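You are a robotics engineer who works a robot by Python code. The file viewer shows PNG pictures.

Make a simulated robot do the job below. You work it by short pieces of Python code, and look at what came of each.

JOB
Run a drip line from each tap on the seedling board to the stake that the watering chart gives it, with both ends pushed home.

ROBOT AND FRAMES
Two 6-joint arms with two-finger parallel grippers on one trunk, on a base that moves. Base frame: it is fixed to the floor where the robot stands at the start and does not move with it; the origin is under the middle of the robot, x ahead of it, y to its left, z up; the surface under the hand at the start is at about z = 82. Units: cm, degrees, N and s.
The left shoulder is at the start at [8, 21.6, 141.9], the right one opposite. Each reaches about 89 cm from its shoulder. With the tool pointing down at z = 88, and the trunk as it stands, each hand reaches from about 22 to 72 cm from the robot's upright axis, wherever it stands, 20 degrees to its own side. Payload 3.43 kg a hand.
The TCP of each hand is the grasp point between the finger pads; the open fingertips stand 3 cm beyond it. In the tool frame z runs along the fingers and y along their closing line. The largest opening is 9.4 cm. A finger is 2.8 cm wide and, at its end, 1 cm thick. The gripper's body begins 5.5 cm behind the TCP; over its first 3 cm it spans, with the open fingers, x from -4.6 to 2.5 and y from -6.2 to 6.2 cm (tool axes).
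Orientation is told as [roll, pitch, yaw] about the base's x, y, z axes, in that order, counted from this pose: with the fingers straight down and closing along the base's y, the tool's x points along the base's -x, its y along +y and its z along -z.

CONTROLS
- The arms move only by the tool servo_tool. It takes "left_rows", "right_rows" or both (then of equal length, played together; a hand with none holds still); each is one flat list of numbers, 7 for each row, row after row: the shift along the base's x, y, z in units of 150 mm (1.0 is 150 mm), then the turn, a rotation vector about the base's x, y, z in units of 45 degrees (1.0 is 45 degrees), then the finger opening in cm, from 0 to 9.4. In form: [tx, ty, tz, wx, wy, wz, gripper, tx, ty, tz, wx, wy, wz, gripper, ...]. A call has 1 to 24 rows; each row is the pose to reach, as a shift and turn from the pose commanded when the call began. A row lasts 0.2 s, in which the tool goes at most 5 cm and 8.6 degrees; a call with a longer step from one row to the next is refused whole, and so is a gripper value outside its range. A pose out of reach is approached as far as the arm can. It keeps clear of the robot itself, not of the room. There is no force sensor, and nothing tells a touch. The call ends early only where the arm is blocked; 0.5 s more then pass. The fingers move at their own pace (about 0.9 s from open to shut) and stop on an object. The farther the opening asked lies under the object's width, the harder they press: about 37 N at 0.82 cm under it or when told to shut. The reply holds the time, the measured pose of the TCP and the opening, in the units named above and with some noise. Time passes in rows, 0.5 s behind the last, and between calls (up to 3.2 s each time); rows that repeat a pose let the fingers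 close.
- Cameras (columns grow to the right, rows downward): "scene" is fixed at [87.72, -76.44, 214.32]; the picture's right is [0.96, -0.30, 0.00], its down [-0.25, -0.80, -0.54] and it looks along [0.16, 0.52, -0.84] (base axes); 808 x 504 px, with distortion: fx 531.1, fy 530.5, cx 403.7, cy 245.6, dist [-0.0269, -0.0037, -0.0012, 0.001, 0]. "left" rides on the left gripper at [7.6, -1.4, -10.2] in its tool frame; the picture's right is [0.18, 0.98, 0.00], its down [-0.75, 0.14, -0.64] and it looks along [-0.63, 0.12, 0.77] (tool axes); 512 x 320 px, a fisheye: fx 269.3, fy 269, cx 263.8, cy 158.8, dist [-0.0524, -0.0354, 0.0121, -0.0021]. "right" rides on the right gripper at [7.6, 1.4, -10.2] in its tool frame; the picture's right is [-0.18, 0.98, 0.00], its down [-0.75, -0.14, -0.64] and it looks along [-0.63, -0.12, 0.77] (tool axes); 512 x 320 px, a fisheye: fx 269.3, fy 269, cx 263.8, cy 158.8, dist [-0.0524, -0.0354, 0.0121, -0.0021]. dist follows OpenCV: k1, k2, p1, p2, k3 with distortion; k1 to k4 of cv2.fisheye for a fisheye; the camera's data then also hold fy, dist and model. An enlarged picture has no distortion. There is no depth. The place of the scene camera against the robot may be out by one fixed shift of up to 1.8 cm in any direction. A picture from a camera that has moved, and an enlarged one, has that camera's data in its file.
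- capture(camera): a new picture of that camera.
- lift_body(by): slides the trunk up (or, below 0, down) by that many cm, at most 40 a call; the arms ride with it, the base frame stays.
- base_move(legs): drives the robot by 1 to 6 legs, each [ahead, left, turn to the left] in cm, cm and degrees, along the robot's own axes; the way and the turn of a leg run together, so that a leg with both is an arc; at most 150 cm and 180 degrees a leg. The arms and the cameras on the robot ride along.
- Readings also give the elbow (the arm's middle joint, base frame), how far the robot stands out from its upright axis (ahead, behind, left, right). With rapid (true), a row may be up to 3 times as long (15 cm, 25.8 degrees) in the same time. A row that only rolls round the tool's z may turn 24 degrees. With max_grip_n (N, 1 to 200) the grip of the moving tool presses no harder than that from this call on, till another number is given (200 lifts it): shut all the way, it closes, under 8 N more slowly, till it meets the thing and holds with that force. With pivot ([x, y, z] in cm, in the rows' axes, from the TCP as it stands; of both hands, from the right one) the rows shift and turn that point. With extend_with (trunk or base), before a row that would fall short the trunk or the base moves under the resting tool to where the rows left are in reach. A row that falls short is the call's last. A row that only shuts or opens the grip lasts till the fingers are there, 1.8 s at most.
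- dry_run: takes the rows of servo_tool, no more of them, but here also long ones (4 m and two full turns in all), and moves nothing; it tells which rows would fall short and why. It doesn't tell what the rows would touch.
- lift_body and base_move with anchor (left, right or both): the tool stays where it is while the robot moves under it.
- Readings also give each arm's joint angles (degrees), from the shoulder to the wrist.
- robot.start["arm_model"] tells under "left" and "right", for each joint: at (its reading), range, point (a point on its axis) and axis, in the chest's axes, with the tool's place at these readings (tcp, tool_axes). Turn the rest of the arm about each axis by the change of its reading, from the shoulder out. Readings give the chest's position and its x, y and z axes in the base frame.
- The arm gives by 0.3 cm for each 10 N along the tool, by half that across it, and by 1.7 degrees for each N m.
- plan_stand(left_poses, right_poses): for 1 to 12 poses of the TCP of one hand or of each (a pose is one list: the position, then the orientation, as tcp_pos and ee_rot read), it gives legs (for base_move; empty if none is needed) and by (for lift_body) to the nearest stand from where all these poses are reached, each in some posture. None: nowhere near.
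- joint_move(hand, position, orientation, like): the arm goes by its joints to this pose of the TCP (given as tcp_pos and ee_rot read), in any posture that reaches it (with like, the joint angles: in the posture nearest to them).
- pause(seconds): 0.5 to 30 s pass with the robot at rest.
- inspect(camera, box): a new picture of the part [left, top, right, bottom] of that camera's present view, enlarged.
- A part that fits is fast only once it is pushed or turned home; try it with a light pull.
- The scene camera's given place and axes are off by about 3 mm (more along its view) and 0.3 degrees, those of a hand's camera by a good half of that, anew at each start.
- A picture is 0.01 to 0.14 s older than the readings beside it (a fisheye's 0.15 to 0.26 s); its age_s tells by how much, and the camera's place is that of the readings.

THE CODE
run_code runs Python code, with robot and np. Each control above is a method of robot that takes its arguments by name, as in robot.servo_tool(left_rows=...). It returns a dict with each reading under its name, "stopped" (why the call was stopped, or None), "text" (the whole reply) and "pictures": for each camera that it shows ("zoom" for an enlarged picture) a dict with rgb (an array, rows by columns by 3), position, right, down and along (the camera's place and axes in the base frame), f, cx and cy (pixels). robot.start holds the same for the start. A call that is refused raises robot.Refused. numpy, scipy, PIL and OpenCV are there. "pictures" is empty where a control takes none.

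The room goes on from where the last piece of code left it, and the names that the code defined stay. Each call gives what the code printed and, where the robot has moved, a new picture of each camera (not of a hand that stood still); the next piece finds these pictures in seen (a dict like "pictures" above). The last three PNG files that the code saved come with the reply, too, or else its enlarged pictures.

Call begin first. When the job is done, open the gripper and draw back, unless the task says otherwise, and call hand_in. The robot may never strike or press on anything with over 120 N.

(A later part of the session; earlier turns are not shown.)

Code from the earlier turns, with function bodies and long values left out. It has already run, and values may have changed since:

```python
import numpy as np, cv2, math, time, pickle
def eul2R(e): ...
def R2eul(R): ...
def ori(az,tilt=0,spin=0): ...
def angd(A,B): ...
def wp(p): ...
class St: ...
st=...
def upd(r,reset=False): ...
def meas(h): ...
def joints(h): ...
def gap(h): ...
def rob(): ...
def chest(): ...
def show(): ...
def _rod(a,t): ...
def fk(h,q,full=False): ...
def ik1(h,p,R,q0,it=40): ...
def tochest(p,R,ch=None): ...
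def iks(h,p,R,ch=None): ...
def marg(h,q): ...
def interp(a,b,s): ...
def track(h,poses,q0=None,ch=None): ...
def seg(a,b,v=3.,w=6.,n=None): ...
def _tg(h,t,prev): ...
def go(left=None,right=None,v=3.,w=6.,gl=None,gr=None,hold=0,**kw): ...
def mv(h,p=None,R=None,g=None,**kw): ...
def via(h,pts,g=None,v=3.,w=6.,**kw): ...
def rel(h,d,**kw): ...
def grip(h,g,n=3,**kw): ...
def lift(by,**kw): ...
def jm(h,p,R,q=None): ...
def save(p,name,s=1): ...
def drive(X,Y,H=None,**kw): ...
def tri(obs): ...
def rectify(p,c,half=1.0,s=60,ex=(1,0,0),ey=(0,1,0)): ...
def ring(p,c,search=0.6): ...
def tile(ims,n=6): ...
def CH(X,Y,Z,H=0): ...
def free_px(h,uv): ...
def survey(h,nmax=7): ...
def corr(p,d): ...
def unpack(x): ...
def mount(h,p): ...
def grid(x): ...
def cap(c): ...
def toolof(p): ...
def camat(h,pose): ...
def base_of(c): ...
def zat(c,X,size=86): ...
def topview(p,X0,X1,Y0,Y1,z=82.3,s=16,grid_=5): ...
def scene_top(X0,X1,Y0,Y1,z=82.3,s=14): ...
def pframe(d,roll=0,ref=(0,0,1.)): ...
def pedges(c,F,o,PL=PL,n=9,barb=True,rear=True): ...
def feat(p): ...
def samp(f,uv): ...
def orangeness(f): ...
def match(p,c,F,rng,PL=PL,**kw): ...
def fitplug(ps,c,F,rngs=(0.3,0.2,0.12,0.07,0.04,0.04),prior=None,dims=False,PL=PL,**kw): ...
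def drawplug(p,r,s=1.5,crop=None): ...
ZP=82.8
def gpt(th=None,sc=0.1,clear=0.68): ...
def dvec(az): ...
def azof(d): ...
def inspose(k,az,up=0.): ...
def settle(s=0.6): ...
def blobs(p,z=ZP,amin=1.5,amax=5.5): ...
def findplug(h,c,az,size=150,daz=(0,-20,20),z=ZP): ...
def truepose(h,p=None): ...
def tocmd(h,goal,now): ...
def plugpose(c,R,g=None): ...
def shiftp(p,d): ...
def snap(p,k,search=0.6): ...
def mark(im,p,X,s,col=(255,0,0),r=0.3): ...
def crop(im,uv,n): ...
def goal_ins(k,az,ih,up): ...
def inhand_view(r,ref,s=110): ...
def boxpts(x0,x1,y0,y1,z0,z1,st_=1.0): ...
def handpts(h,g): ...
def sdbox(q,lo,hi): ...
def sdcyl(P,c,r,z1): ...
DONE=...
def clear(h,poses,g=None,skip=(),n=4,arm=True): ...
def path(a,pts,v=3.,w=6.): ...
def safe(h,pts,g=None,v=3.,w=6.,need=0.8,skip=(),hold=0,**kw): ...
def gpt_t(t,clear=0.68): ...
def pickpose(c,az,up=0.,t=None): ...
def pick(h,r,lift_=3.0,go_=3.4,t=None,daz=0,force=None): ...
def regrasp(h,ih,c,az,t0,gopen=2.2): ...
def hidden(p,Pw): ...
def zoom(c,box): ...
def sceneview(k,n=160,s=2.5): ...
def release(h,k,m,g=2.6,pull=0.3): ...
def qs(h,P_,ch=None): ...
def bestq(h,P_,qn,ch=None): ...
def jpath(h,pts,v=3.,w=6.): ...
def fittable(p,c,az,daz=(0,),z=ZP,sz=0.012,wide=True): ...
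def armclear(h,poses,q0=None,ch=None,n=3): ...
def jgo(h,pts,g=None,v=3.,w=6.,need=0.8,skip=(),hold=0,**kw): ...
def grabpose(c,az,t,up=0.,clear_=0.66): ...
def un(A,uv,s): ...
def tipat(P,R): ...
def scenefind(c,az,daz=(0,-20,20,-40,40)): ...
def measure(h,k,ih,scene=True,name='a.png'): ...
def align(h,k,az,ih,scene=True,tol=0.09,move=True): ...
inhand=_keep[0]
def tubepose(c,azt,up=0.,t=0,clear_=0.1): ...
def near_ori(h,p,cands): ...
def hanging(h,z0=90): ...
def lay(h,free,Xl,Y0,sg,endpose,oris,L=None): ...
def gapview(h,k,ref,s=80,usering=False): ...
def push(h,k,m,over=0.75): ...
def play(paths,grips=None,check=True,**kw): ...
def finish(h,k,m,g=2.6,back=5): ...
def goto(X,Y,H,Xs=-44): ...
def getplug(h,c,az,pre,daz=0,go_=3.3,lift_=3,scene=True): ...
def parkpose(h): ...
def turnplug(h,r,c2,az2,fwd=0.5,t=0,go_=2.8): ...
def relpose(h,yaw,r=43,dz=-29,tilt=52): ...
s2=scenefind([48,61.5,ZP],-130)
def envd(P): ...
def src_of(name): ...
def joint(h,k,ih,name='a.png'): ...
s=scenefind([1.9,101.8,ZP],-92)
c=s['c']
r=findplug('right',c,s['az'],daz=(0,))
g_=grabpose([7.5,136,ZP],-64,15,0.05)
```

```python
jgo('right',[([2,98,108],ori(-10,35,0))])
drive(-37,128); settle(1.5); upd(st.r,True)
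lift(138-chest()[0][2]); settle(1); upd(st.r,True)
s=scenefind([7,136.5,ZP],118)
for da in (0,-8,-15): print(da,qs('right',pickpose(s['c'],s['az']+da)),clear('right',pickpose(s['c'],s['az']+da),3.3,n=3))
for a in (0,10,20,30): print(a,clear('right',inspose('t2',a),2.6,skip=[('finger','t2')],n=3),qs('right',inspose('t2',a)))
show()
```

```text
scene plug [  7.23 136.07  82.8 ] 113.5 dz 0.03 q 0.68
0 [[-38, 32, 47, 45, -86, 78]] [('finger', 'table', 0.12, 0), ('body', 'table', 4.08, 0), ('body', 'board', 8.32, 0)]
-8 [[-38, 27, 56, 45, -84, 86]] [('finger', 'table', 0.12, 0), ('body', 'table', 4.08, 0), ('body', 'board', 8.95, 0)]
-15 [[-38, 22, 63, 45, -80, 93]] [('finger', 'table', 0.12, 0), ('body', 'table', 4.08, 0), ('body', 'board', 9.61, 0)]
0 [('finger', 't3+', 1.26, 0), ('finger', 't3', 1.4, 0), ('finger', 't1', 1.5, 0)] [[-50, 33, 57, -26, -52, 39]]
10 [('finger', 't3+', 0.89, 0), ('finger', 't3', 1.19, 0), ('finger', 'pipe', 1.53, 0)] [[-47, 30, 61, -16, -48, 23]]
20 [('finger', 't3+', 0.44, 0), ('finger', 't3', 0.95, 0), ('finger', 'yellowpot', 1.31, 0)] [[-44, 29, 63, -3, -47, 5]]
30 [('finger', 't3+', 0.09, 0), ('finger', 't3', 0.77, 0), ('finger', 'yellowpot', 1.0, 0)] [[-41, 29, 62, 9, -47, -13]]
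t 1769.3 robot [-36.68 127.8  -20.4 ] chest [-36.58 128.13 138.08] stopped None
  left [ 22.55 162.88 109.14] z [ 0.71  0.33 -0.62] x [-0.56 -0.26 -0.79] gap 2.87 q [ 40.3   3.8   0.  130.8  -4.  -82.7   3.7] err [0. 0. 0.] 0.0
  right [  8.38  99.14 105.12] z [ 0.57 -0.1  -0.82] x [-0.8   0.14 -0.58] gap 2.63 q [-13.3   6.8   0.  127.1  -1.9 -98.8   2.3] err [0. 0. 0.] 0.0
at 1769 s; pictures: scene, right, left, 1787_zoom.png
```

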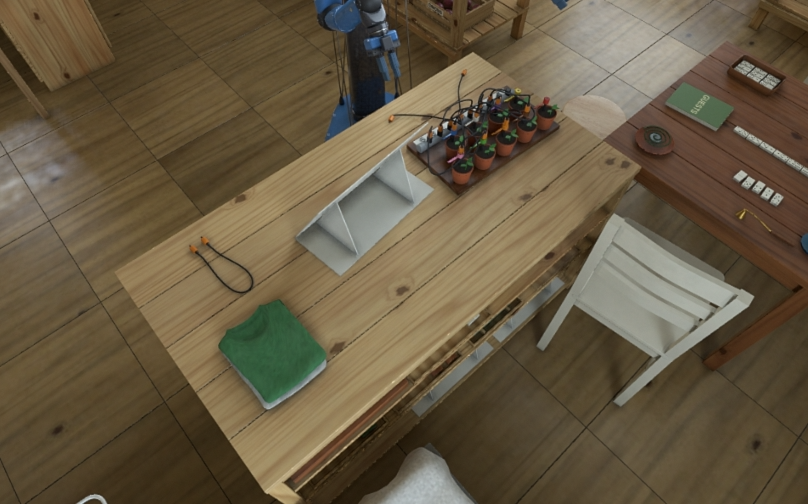

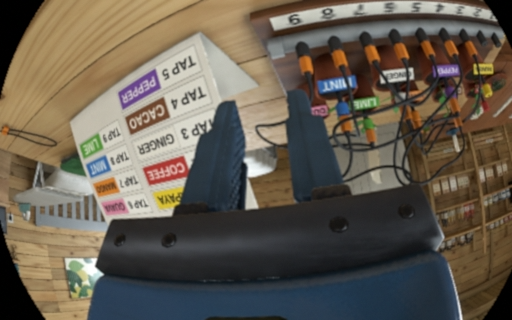

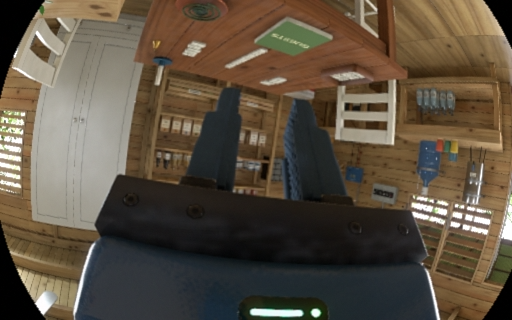

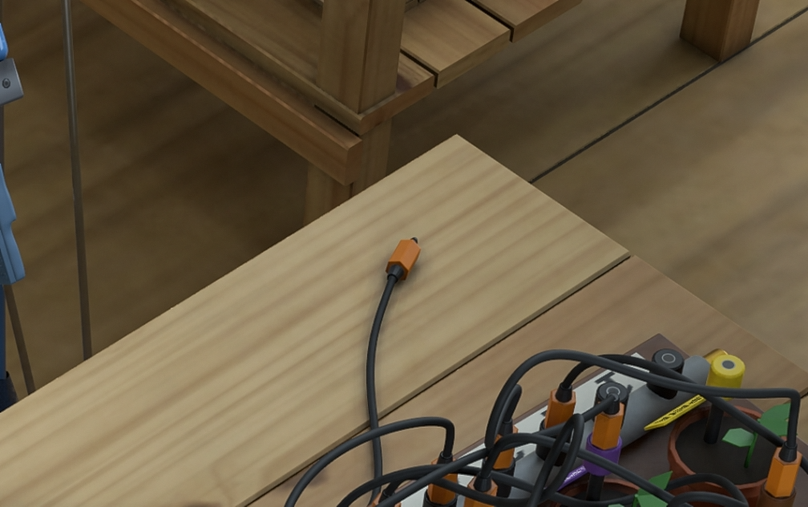

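```python
settle(0.5); upd(st.r,True); show(); print(sorted(DONE))
s=scenefind([7.2,136.1,ZP],113.5)
ih=getplug('right',s['c'],s['az'],[([6,116,103],ori(25,35,40)),([6,129,95],ori(85,38,160))],scene=False,daz=-10,go_=3.3)
save(drawplug(ih['p'],ih,1),'a.png')
```

```text
t 1769.8 robot [-36.68 127.8  -20.4 ] chest [-36.6  128.12 138.08] stopped None
  left [ 22.54 162.88 109.15] z [ 0.71  0.33 -0.62] x [-0.56 -0.26 -0.79] gap 2.87 q [ 40.3   3.8   0.  130.8  -4.  -82.7   3.7] err [0. 0. 0.] 0.0
  right [  8.38  99.14 105.12] z [ 0.57 -0.1  -0.82] x [-0.8   0.14 -0.58] gap 2.63 q [-13.3   6.8   0.  127.1  -1.9 -98.8   2.3] err [0. 0. 0.] 0.0
['blue', 'brown', 'green', 'orange', 'pink', 'purple', 't3', 't4', 't5', 't6', 't7', 't8', 't9', 'white']
scene plug [  7.24 136.06  82.8 ] 113.6 dz 0.02 q 0.67
plug [  7.36 135.98  82.79] az 113.8 dz 0.04 q 0.62
up 0.9 plug [  7.41 135.96  82.79] 113.7 q 0.56 in tool [-1.02  0.    3.52] z cam/reading 86.0 86.06
up 0.0 plug [  7.53 135.88  82.8 ] 113.9 q 0.63 in tool [-0.59  0.02  3.01] z cam/reading 85.34 85.41
in hand [-0.44  0.    2.93] theta 45.7 side 0.0 q 0.61 gap 1.28
at 1782 s; pictures: scene, right, a.png
```

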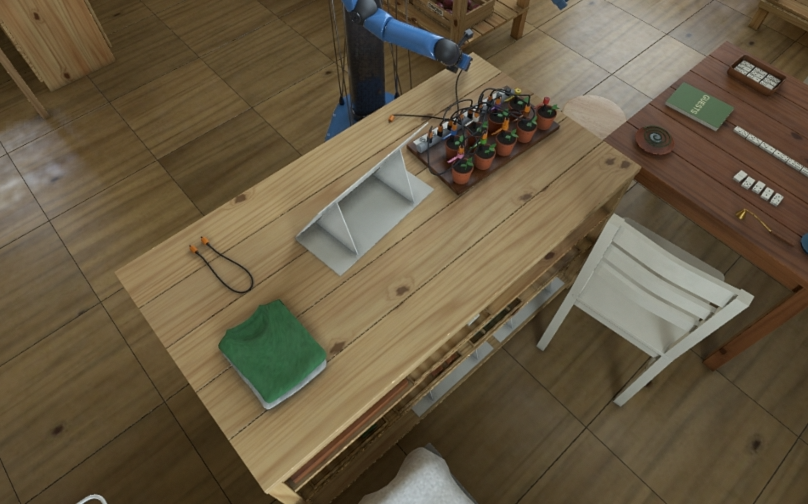

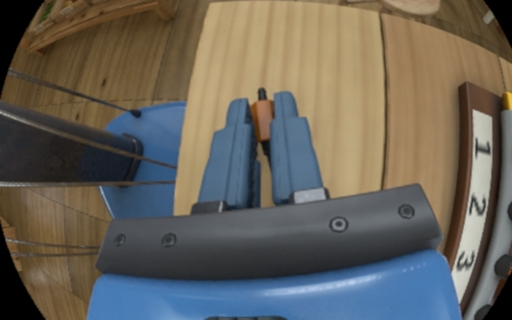

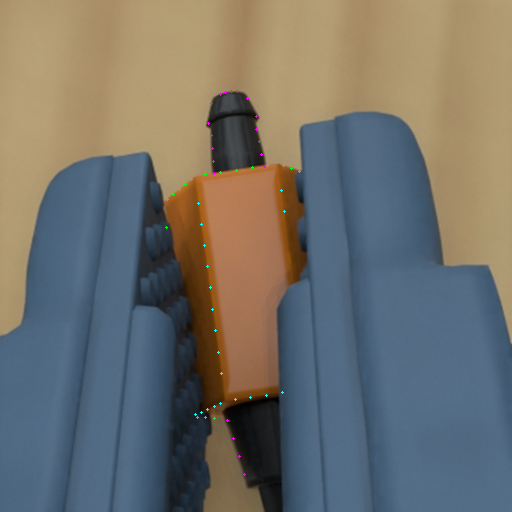

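```python
Ra=st.cmd['right'][1]; Rb=ori(2,45)
jgo('right',[plugpose([8.5,137,89],Ra),plugpose([16,135,94],Rb),plugpose([21,132.4,92.8],Rb)],v=1.6,w=5,need=0.6); settle(1)
ih=inhand('right',prev=ih)
save(zoom('scene',[350,30,580,180]),'b.png')
```

```text
Traceback (most recent call last):
  File "code201", line 3, in <module>
    jgo('right',[plugpose([8.5,137,89],Ra),plugpose([16,135,94],Rb),plugpose([21,132.4,92.8],Rb)],v=1.6,w=5,need=0.6); settle(1)
    ~~~^^^^^^^^^^^^^^^^^^^^^^^^^^^^^^^^^^^^^^^^^^^^^^^^^^^^^^^^^^^^^^^^^^^^^^^^^^^^^^^^^^^^^^^^^^^^^^^^^^^^^^^^^^^^^^
  File "code105", line 25, in play
    st.cmd[h]=meas(h); raise RuntimeError('%s hand did not arrive'%h)
                       ^^^^^^^^^^^^^^^^^^^^^^^^^^^^^^^^^^^^^^^^^^^^^^
RuntimeError: right hand did not arrive
at 1788 s; pictures: scene, right
```

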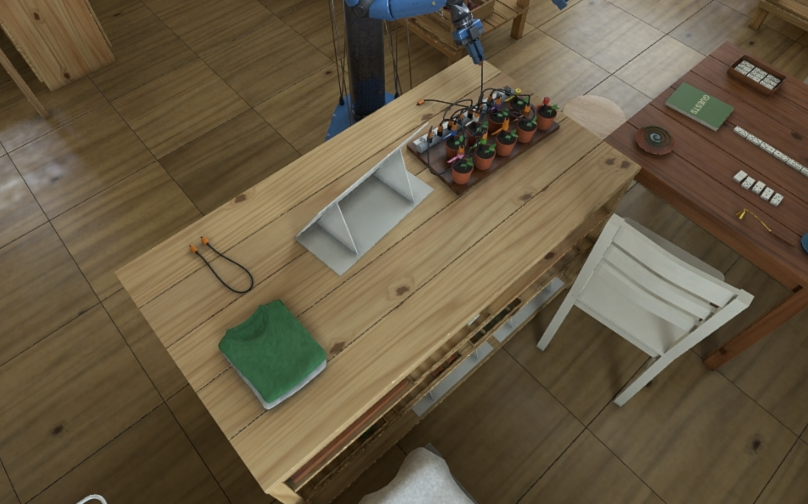

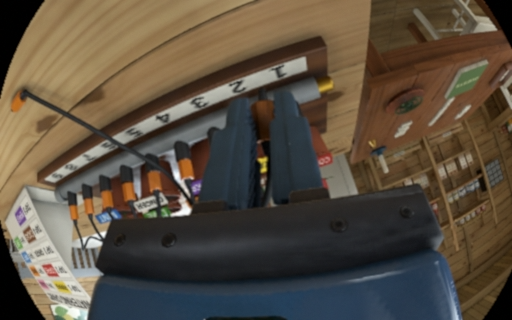

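```python
print(st.r['text']); show(); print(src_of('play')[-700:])
save(zoom('scene',[370,10,580,160]),'b.png')
```

```text
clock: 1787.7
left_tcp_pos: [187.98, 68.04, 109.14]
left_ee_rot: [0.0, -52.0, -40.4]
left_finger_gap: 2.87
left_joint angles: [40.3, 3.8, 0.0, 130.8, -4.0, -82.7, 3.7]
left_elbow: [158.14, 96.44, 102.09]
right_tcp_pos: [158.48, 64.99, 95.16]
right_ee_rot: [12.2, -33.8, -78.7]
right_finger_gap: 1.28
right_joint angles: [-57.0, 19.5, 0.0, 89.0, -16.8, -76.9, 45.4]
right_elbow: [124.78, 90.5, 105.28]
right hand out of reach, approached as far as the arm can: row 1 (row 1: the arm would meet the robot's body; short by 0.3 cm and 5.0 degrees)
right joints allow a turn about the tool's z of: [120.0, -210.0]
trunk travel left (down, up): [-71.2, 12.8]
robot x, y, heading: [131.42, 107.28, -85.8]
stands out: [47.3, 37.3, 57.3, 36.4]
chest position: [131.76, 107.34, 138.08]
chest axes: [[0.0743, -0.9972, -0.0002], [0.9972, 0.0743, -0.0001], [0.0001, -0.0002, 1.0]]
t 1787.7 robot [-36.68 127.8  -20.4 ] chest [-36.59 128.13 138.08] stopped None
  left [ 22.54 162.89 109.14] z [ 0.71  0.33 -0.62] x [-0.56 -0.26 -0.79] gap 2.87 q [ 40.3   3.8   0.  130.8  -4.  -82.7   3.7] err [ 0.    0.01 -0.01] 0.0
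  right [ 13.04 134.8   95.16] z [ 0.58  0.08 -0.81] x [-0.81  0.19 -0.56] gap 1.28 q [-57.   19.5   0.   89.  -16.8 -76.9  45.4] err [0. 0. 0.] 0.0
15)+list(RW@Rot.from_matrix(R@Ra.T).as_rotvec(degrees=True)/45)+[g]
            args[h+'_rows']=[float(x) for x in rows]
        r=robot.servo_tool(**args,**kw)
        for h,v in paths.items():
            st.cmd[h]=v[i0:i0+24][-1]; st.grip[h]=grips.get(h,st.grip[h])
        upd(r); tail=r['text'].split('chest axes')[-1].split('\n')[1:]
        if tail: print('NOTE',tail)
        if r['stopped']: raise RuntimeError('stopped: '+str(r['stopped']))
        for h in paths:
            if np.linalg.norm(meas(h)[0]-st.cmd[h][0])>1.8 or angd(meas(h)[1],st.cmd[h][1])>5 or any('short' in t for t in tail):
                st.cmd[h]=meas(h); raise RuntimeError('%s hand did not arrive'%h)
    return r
at 1788 s; pictures: b.png
```

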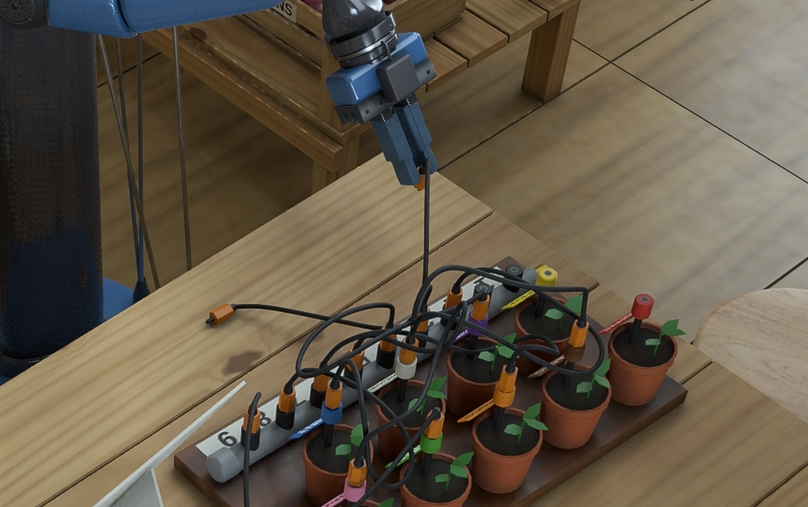

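```python
upd(st.r,True)
drive(-37,134,anchor='right'); settle(1); upd(st.r,True); show()
Rb=ori(2,45)
for P_ in (plugpose([18,133.5,93.5],Rb),plugpose([21,132.4,92.8],Rb),inspose('t2',2,2.5)): print(qs('right',P_))
```

```text
t 1791.0 robot [-36.86 134.56 -20.3 ] chest [-36.6  134.59 138.16] stopped None
  left [ 22.39 169.37 109.22] z [ 0.71  0.33 -0.62] x [-0.56 -0.26 -0.79] gap 2.87 q [ 40.3   3.8   0.  130.8  -4.  -82.7   3.7] err [0. 0. 0.] 0.0
  right [ 13.24 134.93  95.17] z [ 0.58  0.08 -0.81] x [-0.81  0.19 -0.56] gap 1.28 q [-50.3  14.7   0.   96.  -13.  -77.4  38.6] err [0. 0. 0.] 0.0
[[-50, 13, 94, -21, -67, 29]]
[[-47, 16, 88, -19, -64, 26]]
[[-43, 26, 72, -17, -56, 25]]
at 1791 s; pictures: scene, left
```

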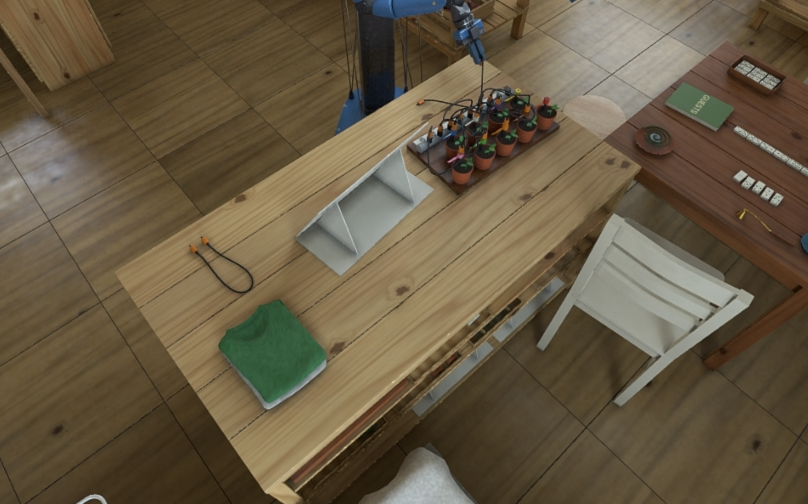

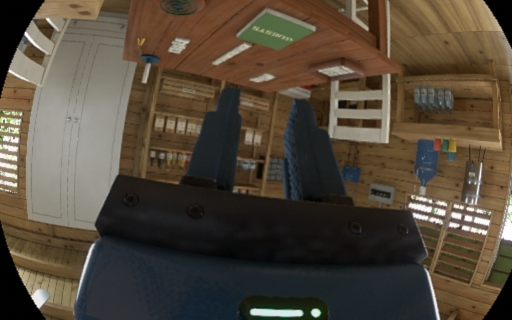

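```python
jgo('right',[plugpose([18,134,94],Rb),plugpose([21.5,132.6,93],Rb)],v=1.2,w=4,need=0.6); settle(0.8)
ih=inhand('right',prev=ih)
save(zoom('scene',[400,50,560,160]),'b.png'); save(np.rot90(zoom('right',[40,0,340,210])['rgb'],2).copy(),'a.png',1.4)
```

```text
in hand [-0.46  0.04  2.96] theta 45.8 side -0.7 q 0.39 gap 1.28
at 1795 s; pictures: scene, right, b.png, a.png
```

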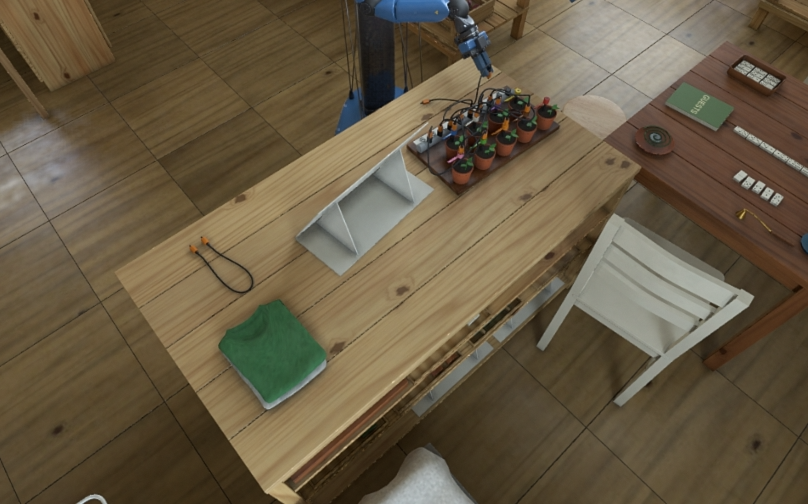

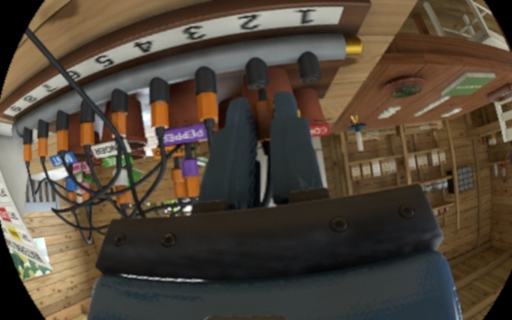

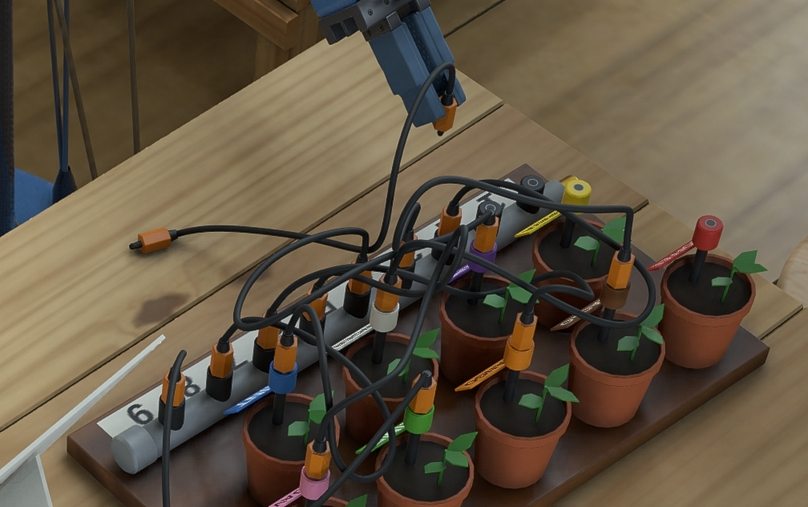

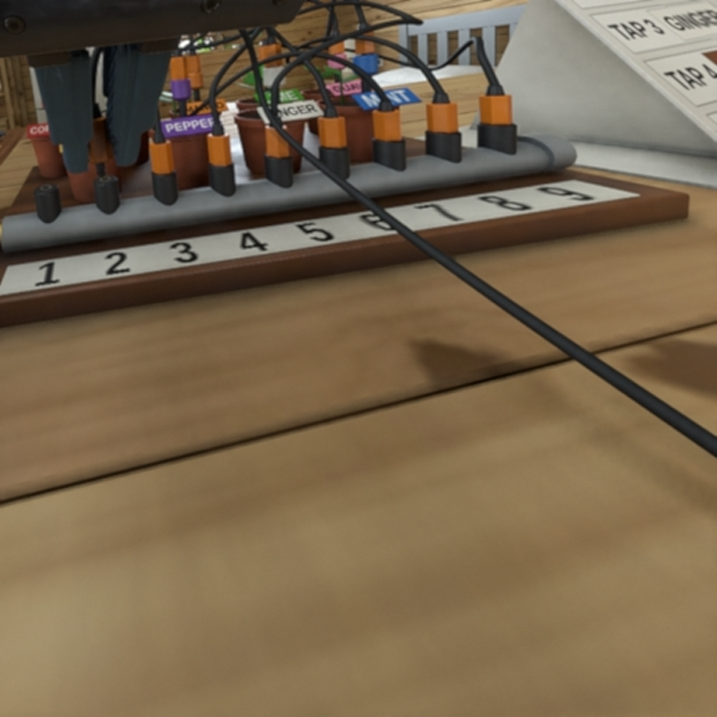

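```python
jgo('right',[inspose('t2',2,2.5)],v=1.2,w=4,need=0.6); settle(0.8)
ih=inhand('right',prev=ih); m=align('right','t2',2,ih)
save(zoom('scene',[400,50,560,160]),'b.png')
```

```text
in hand [-0.46  0.04  2.97] theta 46.1 side -0.7 q 0.39 gap 1.28
tip [0.05 0.09 0.55] lean [0.2 0. ] q 0.35 ring 0.89 | scene [-0.06 -0.03  0.01] q 0.26 -> e [0.01 0.06 0.55]
at 1799 s; pictures: scene, right, a.png, b.png
```

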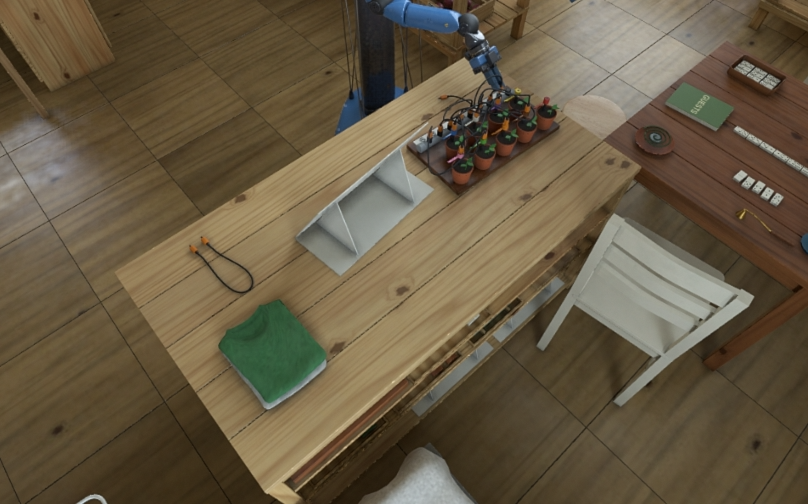

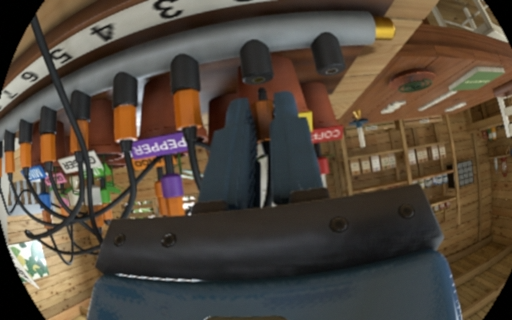

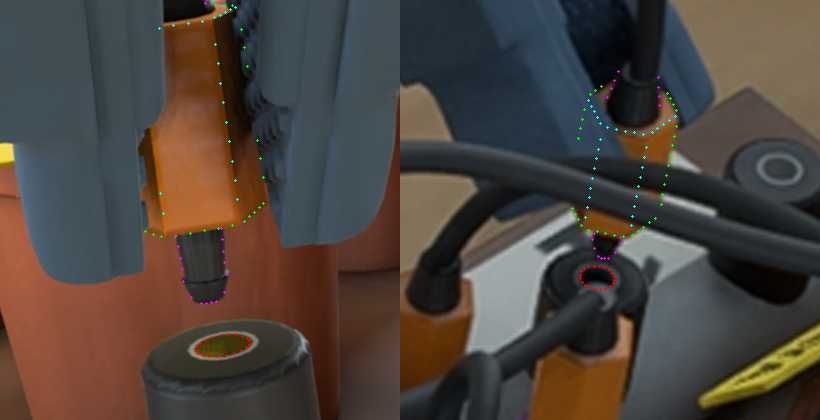

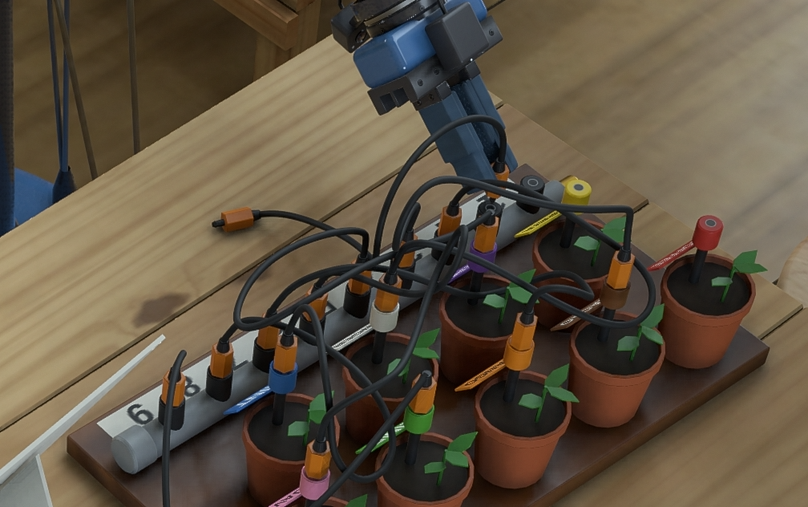

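```python
finish('right','t2',m)
rel('right',[-3,0,3],v=1.5); rel('right',[-4,-2,6]); jgo('right',[([7,112,111],ori(-10,50)),parkpose('right')]); settle(0.7)
save(scene_top(-2,32,90,146,s=14),'a.png')
```

```text
face 0.62 lag 0.28 gap 1.27 ring 0.67 | face -0.12 lag 0.58 gap 1.27 | face -0.09 lag -0.42 gap 1.27 | face 0.12 lag -0.12 gap 2.65 | Traceback (most recent call last):
  File "code206", line 3, in <module>
    rel('right',[-3,0,3],v=1.5); rel('right',[-4,-2,6]); jgo('right',[([7,112,111],ori(-10,50)),parkpose('right')]); settle(0.7)
                                                         ~~~^^^^^^^^^^^^^^^^^^^^^^^^^^^^^^^^^^^^^^^^^^^^^^^^^^^^^^^
  File "code105", line 9, in play
    if not t[0]: raise RuntimeError('IK fails for %s at row %d of %d q=%s'%(h,t[1],n,t[2]))
                 ^^^^^^^^^^^^^^^^^^^^^^^^^^^^^^^^^^^^^^^^^^^^^^^^^^^^^^^^^^^^^^^^^^^^^^^^^^
RuntimeError: IK fails for right at row 11 of 19 q=[ -6.3   -3.64 142.5   -7.14 -89.07   5.77]
at 1812 s; pictures: scene, right, b.png
```

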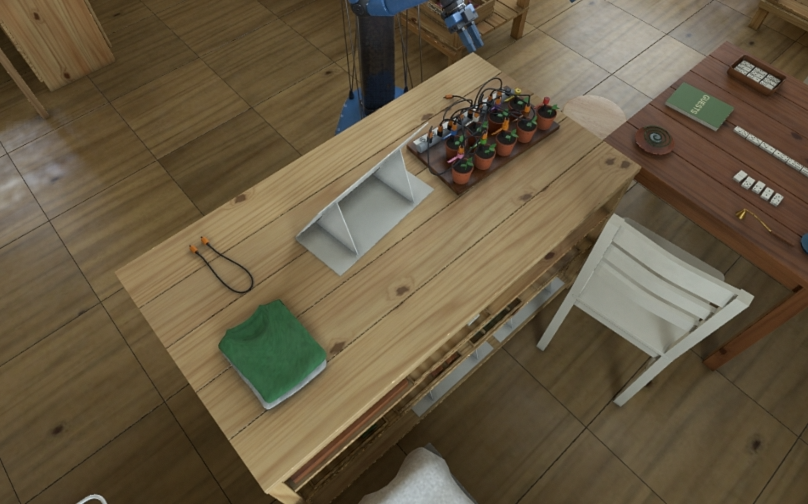

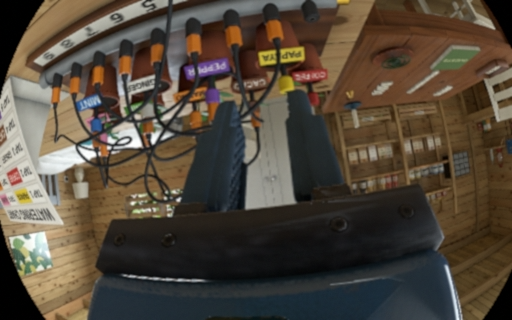

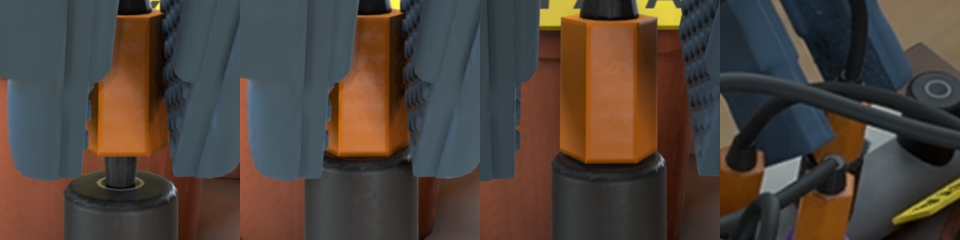

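```python
jgo('right',[relpose('right',15,48,-30,48),relpose('right',-10,47,-29,52),relpose('right',-35,46,-29,52)]); settle(0.7)
save(scene_top(-2,32,96,146,s=16),'a.png')
s=scenefind([12.5,121,ZP],-110)
for da in (0,10,18): 
    P_=pickpose(s['c'],s['az']+da); print(da,qs('left',P_),clear('left',P_,3.2,n=3),armclear('left',[P_])[:2])
for a in (-90,-75,-60,-45,-30): print(a,clear('left',inspose('red',a),2.6,skip=[('finger','red')],n=2),qs('left',inspose('red',a)))
```

```text
scene plug [ 12.7  122.77  82.8 ] -125.5 dz -0.08 q 0.64
0 [[0, 18, 69, 44, -99, 77]] [('finger', 'table', 0.12, 0), ('body', 'board', 3.29, 0), ('body', 't3+', 3.53, 0)] [('fore2', 't2+', 5.6, 0), ('fore2', 'yellowpot', 6.36, 0)]
10 [[1, 13, 76, 45, -94, 85]] [('finger', 'table', 0.12, 0), ('body', 'board', 3.87, 0), ('body', 'table', 4.08, 0)] [('fore2', 't2+', 7.43, 0), ('fore2', 'yellowpot', 8.4, 0)]
18 [[1, 9, 82, 45, -90, 92]] [('finger', 'table', 0.12, 0), ('body', 'table', 4.08, 0), ('body', 'board', 4.26, 0)] [('fore2', 't2+', 9.11, 0), ('fore2', 't1', 10.11, 0)]
-90 [('finger', 'redpot', 2.0, 0), ('finger', 'yellowpot', 5.18, 0)] []
-75 [('finger', 'redpot', 2.0, 0), ('finger', 'yellowpot', 4.74, 0)] [[21, 46, 44, 44, -80, -80]]
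-60 [('finger', 'redpot', 2.0, 0), ('finger', 'yellowpot', 4.42, 0)] [[20, 36, 62, 39, -75, -62]]
-45 [('finger', 'redpot', 2.0, 0), ('finger', 'yellowpot', 4.22, 0)] [[17, 30, 73, 30, -69, -44]]
-30 [('finger', 'redpot', 2.0, 0), ('finger', 'yellowpot', 4.16, 0)] [[13, 26, 80, 17, -64, -24]]
at 1817 s; pictures: scene, right, a.png
```

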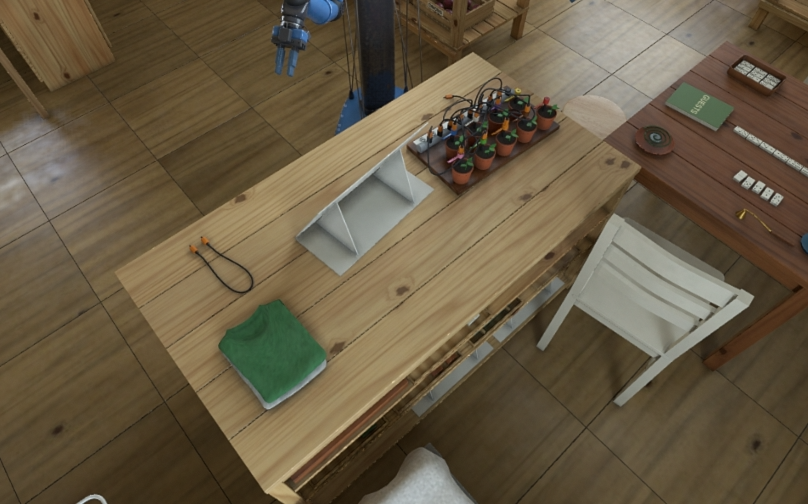

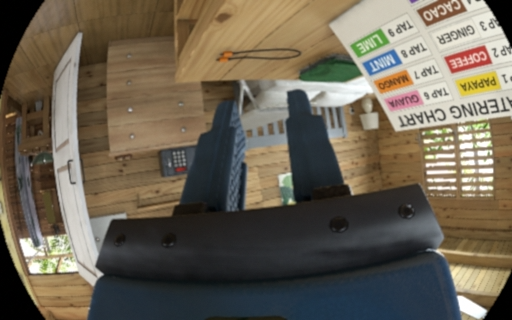

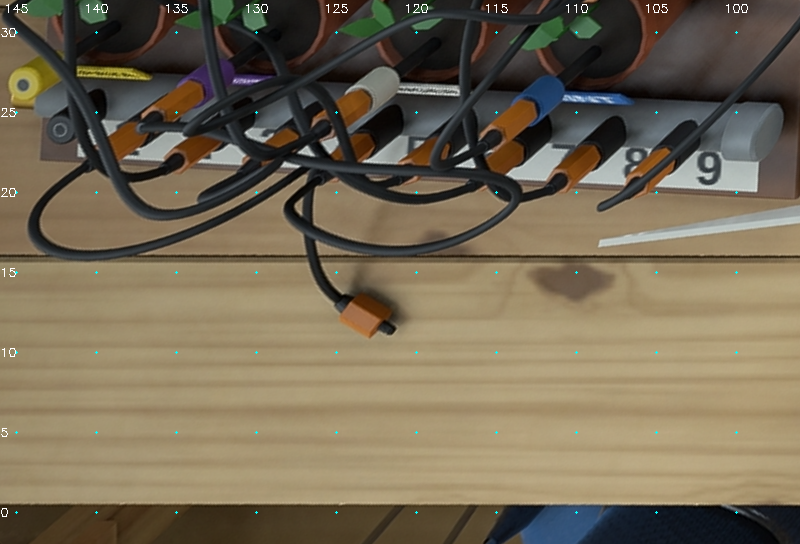

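```python
jgo('left',[([14,150,106],ori(-20,45)),([9,132,101],ori(-80,38,-150)),pickpose(s['c']+[-1,0,0],-108,7)],g=3.4,hold=2); settle(0.8)
s2=scenefind(s['c'],s['az'])
r=findplug('left',s2['c'],s2['az'],daz=(0,)); save(drawplug(r['p'],r,1),'a.png')
save(zat('scene',s['c']+[3,3,3],84),'b.png')
```

```text
Traceback (most recent call last):
  File "code208", line 2, in <module>
    jgo('left',[([14,150,106],ori(-20,45)),([9,132,101],ori(-80,38,-150)),pickpose(s['c']+[-1,0,0],-108,7)],g=3.4,hold=2); settle(0.8)
    ~~~^^^^^^^^^^^^^^^^^^^^^^^^^^^^^^^^^^^^^^^^^^^^^^^^^^^^^^^^^^^^^^^^^^^^^^^^^^^^^^^^^^^^^^^^^^^^^^^^^^^^^^^^^^^^^^^^^^
RuntimeError: no IK for left [ 14. 150. 106.]
at 1817 s; pictures: none, as the robot has not moved
```

```python
wp_=[([20,148,108],ori(-20,48)),([11,133,104],ori(-80,38,-150)),pickpose(s['c']+[-1,0,0],-108,7)]
print([qs('left',(np.array(p_,float),R_)) for p_,R_ in wp_])
jgo('left',wp_,g=3.4,hold=2); settle(0.8)
s2=scenefind(s['c'],s['az'])
r=findplug('left',s2['c'],s2['az'],daz=(0,)); save(drawplug(r['p'],r,1),'a.png')
save(zat('scene',s['c']+[3,3,3],84),'b.png')
```

```text
[[[23, -2, 138, 17, -90, -16]], [[8, 2, 130, 38, -111, 102]], [[1, 8, 96, 46, -99, 101]]]
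scene plug [ 12.71 122.78  82.8 ] -123.0 dz -0.04 q 0.69
plug [ 12.47 122.91  82.8 ] az -120.7 dz -0.02 q 0.56
at 1826 s; pictures: scene, left, a.png, b.png
```

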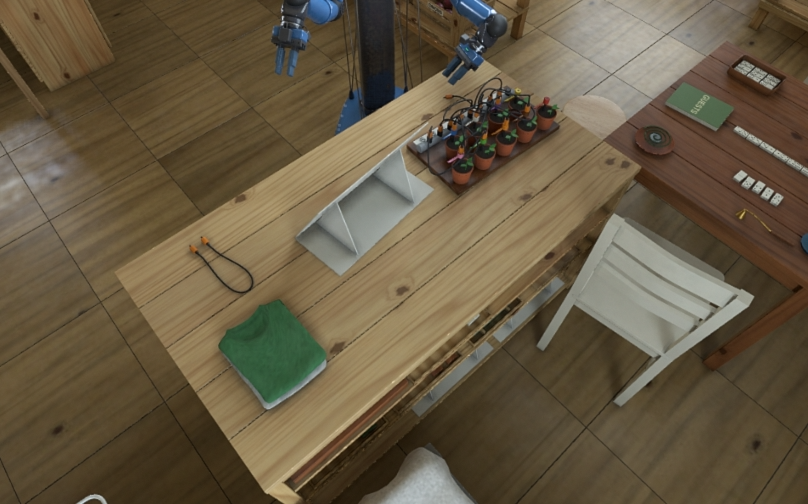

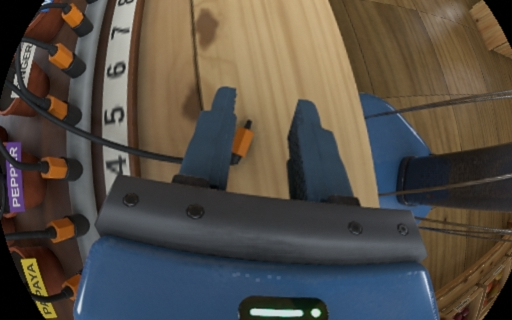

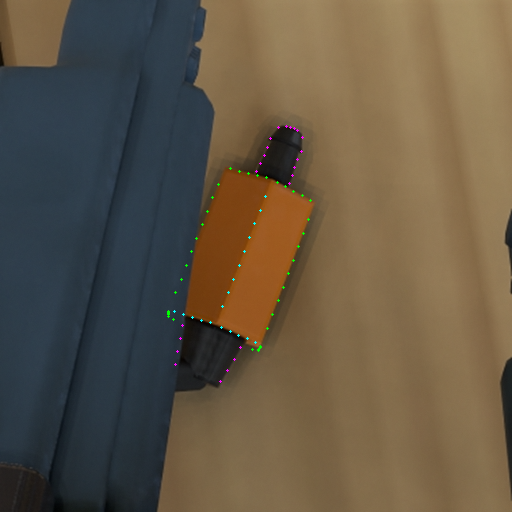

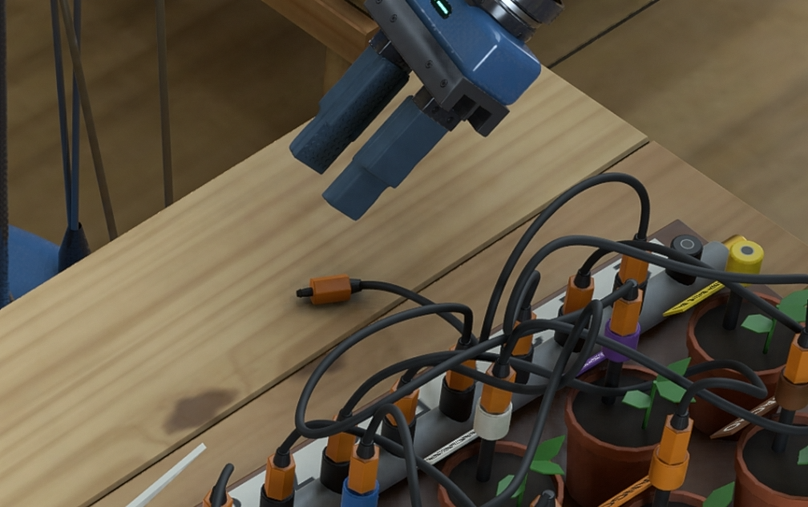

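```python
r['c'][2]=ZP
jgo('left',[pickpose(r['c'],r['az']+3,3.0)],g=2.6,v=1.5,hold=2); settle(0.6)
r=findplug('left',r['c'],r['az'],daz=(0,)); r['c'][2]=ZP
ih=pick('left',r,daz=3,go_=2.6,lift_=2.5)
save(drawplug(ih['p'],ih,1),'a.png')
```

```text
plug [ 12.67 122.73  82.8 ] az -120.9 dz -0.02 q 0.5
up 0.9 plug [ 12.59 122.8   82.79] -120.9 q 0.65 in tool [-1.21  0.09  3.53] z cam/reading 86.14 86.04
up 0.0 plug [ 12.74 123.16  82.81] -123.0 q 0.3 in tool [-0.73  0.03  2.75] z cam/reading 85.26 85.2
in hand [-0.93  0.07  2.54] theta 44.4 side 2.5 q 0.38 gap 1.44
at 1833 s; pictures: scene, left, a.png
```

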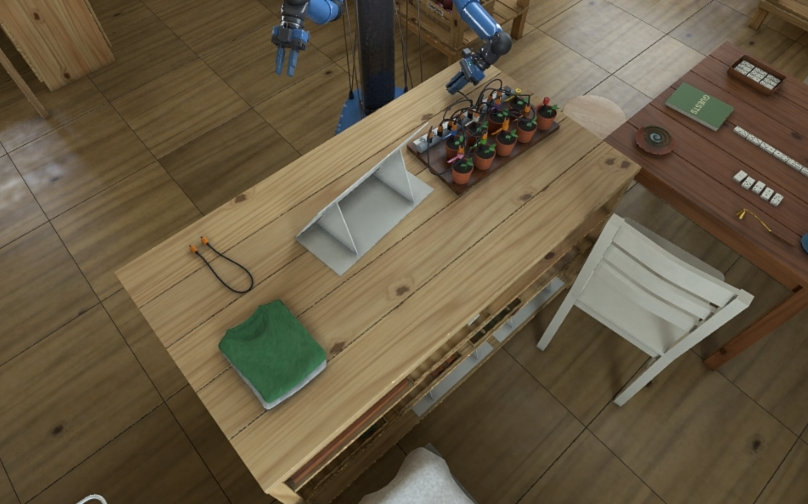

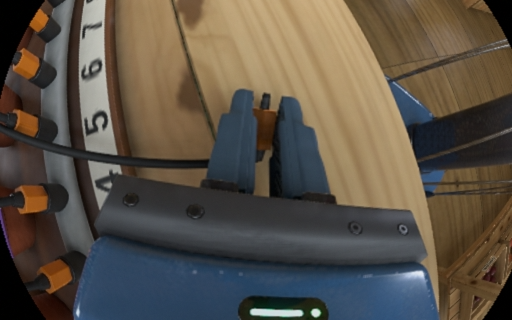

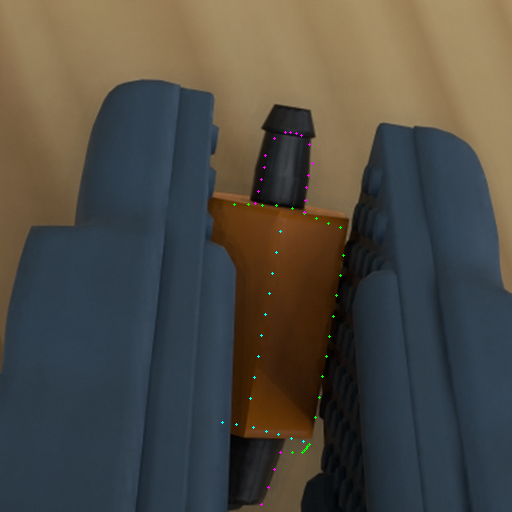

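```python
best=None
for th in (50,56,62,68):
    t=math.radians(th)
    x=inhand('left',np.array([-0.65,0,2.8]),np.array([math.sin(t),0,math.cos(t)]),sth=0.06)
    if best is None or x['q']>best['q']: best=x
ih=inhand('left',prev=best,sth=0.04); save(drawplug(ih['p'],ih,1),'a.png')
tp,tR=meas('left'); save(zat('scene',tp+tR@ih['g'],84),'b.png')
```

```text
in hand [-0.69  0.06  2.44] theta 61.6 side -0.4 q 0.46 gap 1.44
in hand [-0.7   0.06  2.46] theta 61.5 side -0.4 q 0.48 gap 1.44
in hand [-0.68  0.06  2.46] theta 63.8 side -0.8 q 0.51 gap 1.44
in hand [-0.73  0.06  2.49] theta 61.6 side -0.7 q 0.45 gap 1.44
in hand [-0.68  0.06  2.45] theta 63.6 side -0.7 q 0.51 gap 1.44
at 1833 s; pictures: a.png, b.png
```

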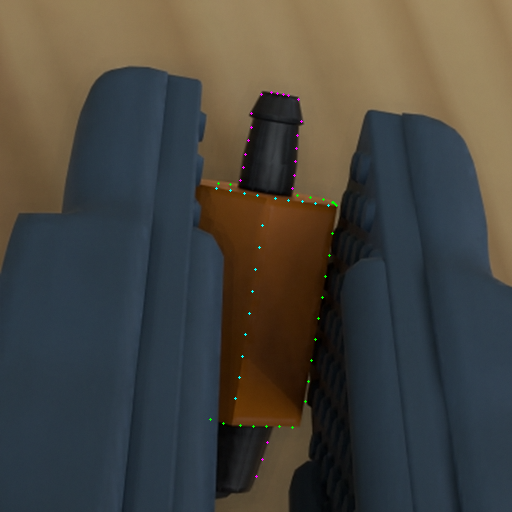

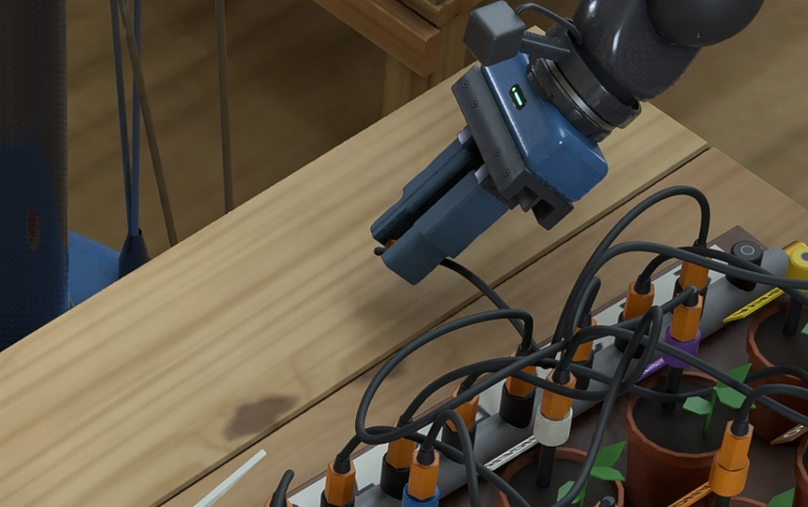

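```python
R2=ori(-118,27,180); cN=np.array([8.5,113.5,82.98])
jgo('left',[(cN+[0,0,1.5]-R2@ih['g'],R2)],v=1.3,w=4); settle(0.5)
G=tocmd('left',(cN-R2@ih['g'],R2),truepose('left',cap('left')))
mv('left',*G,v=0.6,hold=2); grip('left',2.6,n=1); settle(0.6); rel('left',[0,0,4],v=1); rel('left',[0,2,4],v=1.5); settle(0.8)
save(zat('scene',cN+[4,4,2],84),'b.png')
```

```text
at 1841 s; pictures: scene, left, b.png
```

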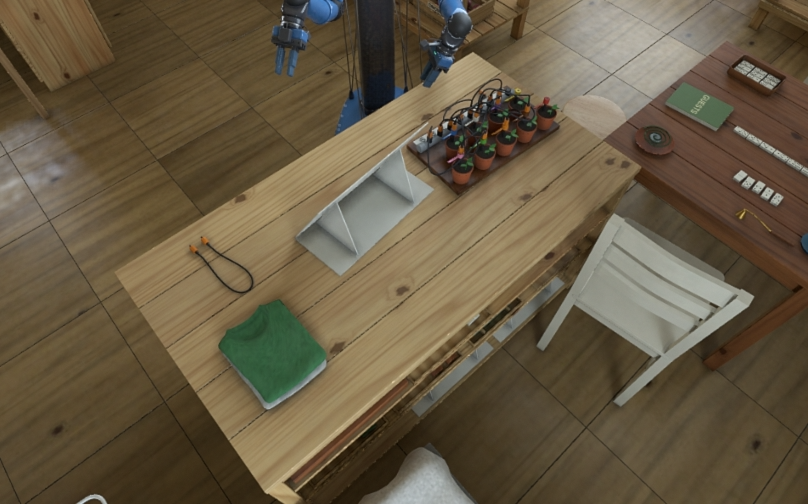

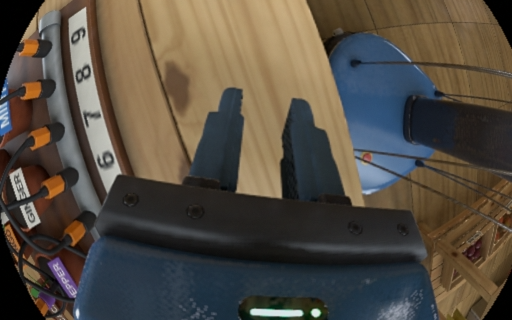

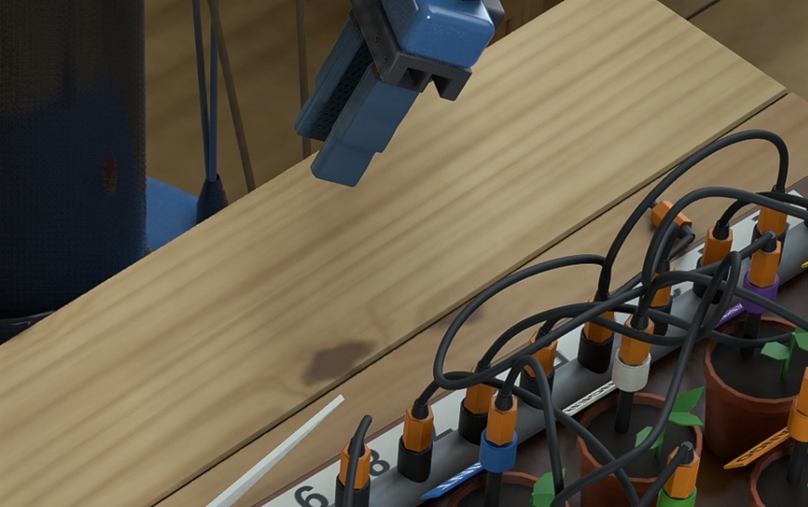

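```python
jgo('left',[([9,124,102],ori(-70,35,-120)),([10,131,97],ori(-15,25,0))],v=2); settle(0.8)
p=cap('left'); save(np.rot90(p['rgb'],2).copy(),'a.png',1.7)
save(zat('scene',[20,129,85],84),'b.png'); show()
```

```text
t 1846.5 robot [-36.86 134.56 -20.3 ] chest [-36.5  134.37 138.03] stopped None
  left [ 10.06 131.01  97.01] z [ 0.41 -0.11 -0.91] x [-0.88  0.24 -0.42] gap 2.65 q [-18.1  -4.3   0.  126.6  -9.7 -99.   19.9] err [0.06 0.01 0.01] 0.17
  right [-10.48  73.45 109.03] z [ 0.45 -0.65 -0.62] x [-0.35  0.51 -0.79] gap 2.65 q [ 35.2   1.6   0.  133.1   0.2 -82.9  -0.1] err [-0.13 -0.08  0.08] 0.21
at 1846 s; pictures: scene, left, a.png, b.png
```

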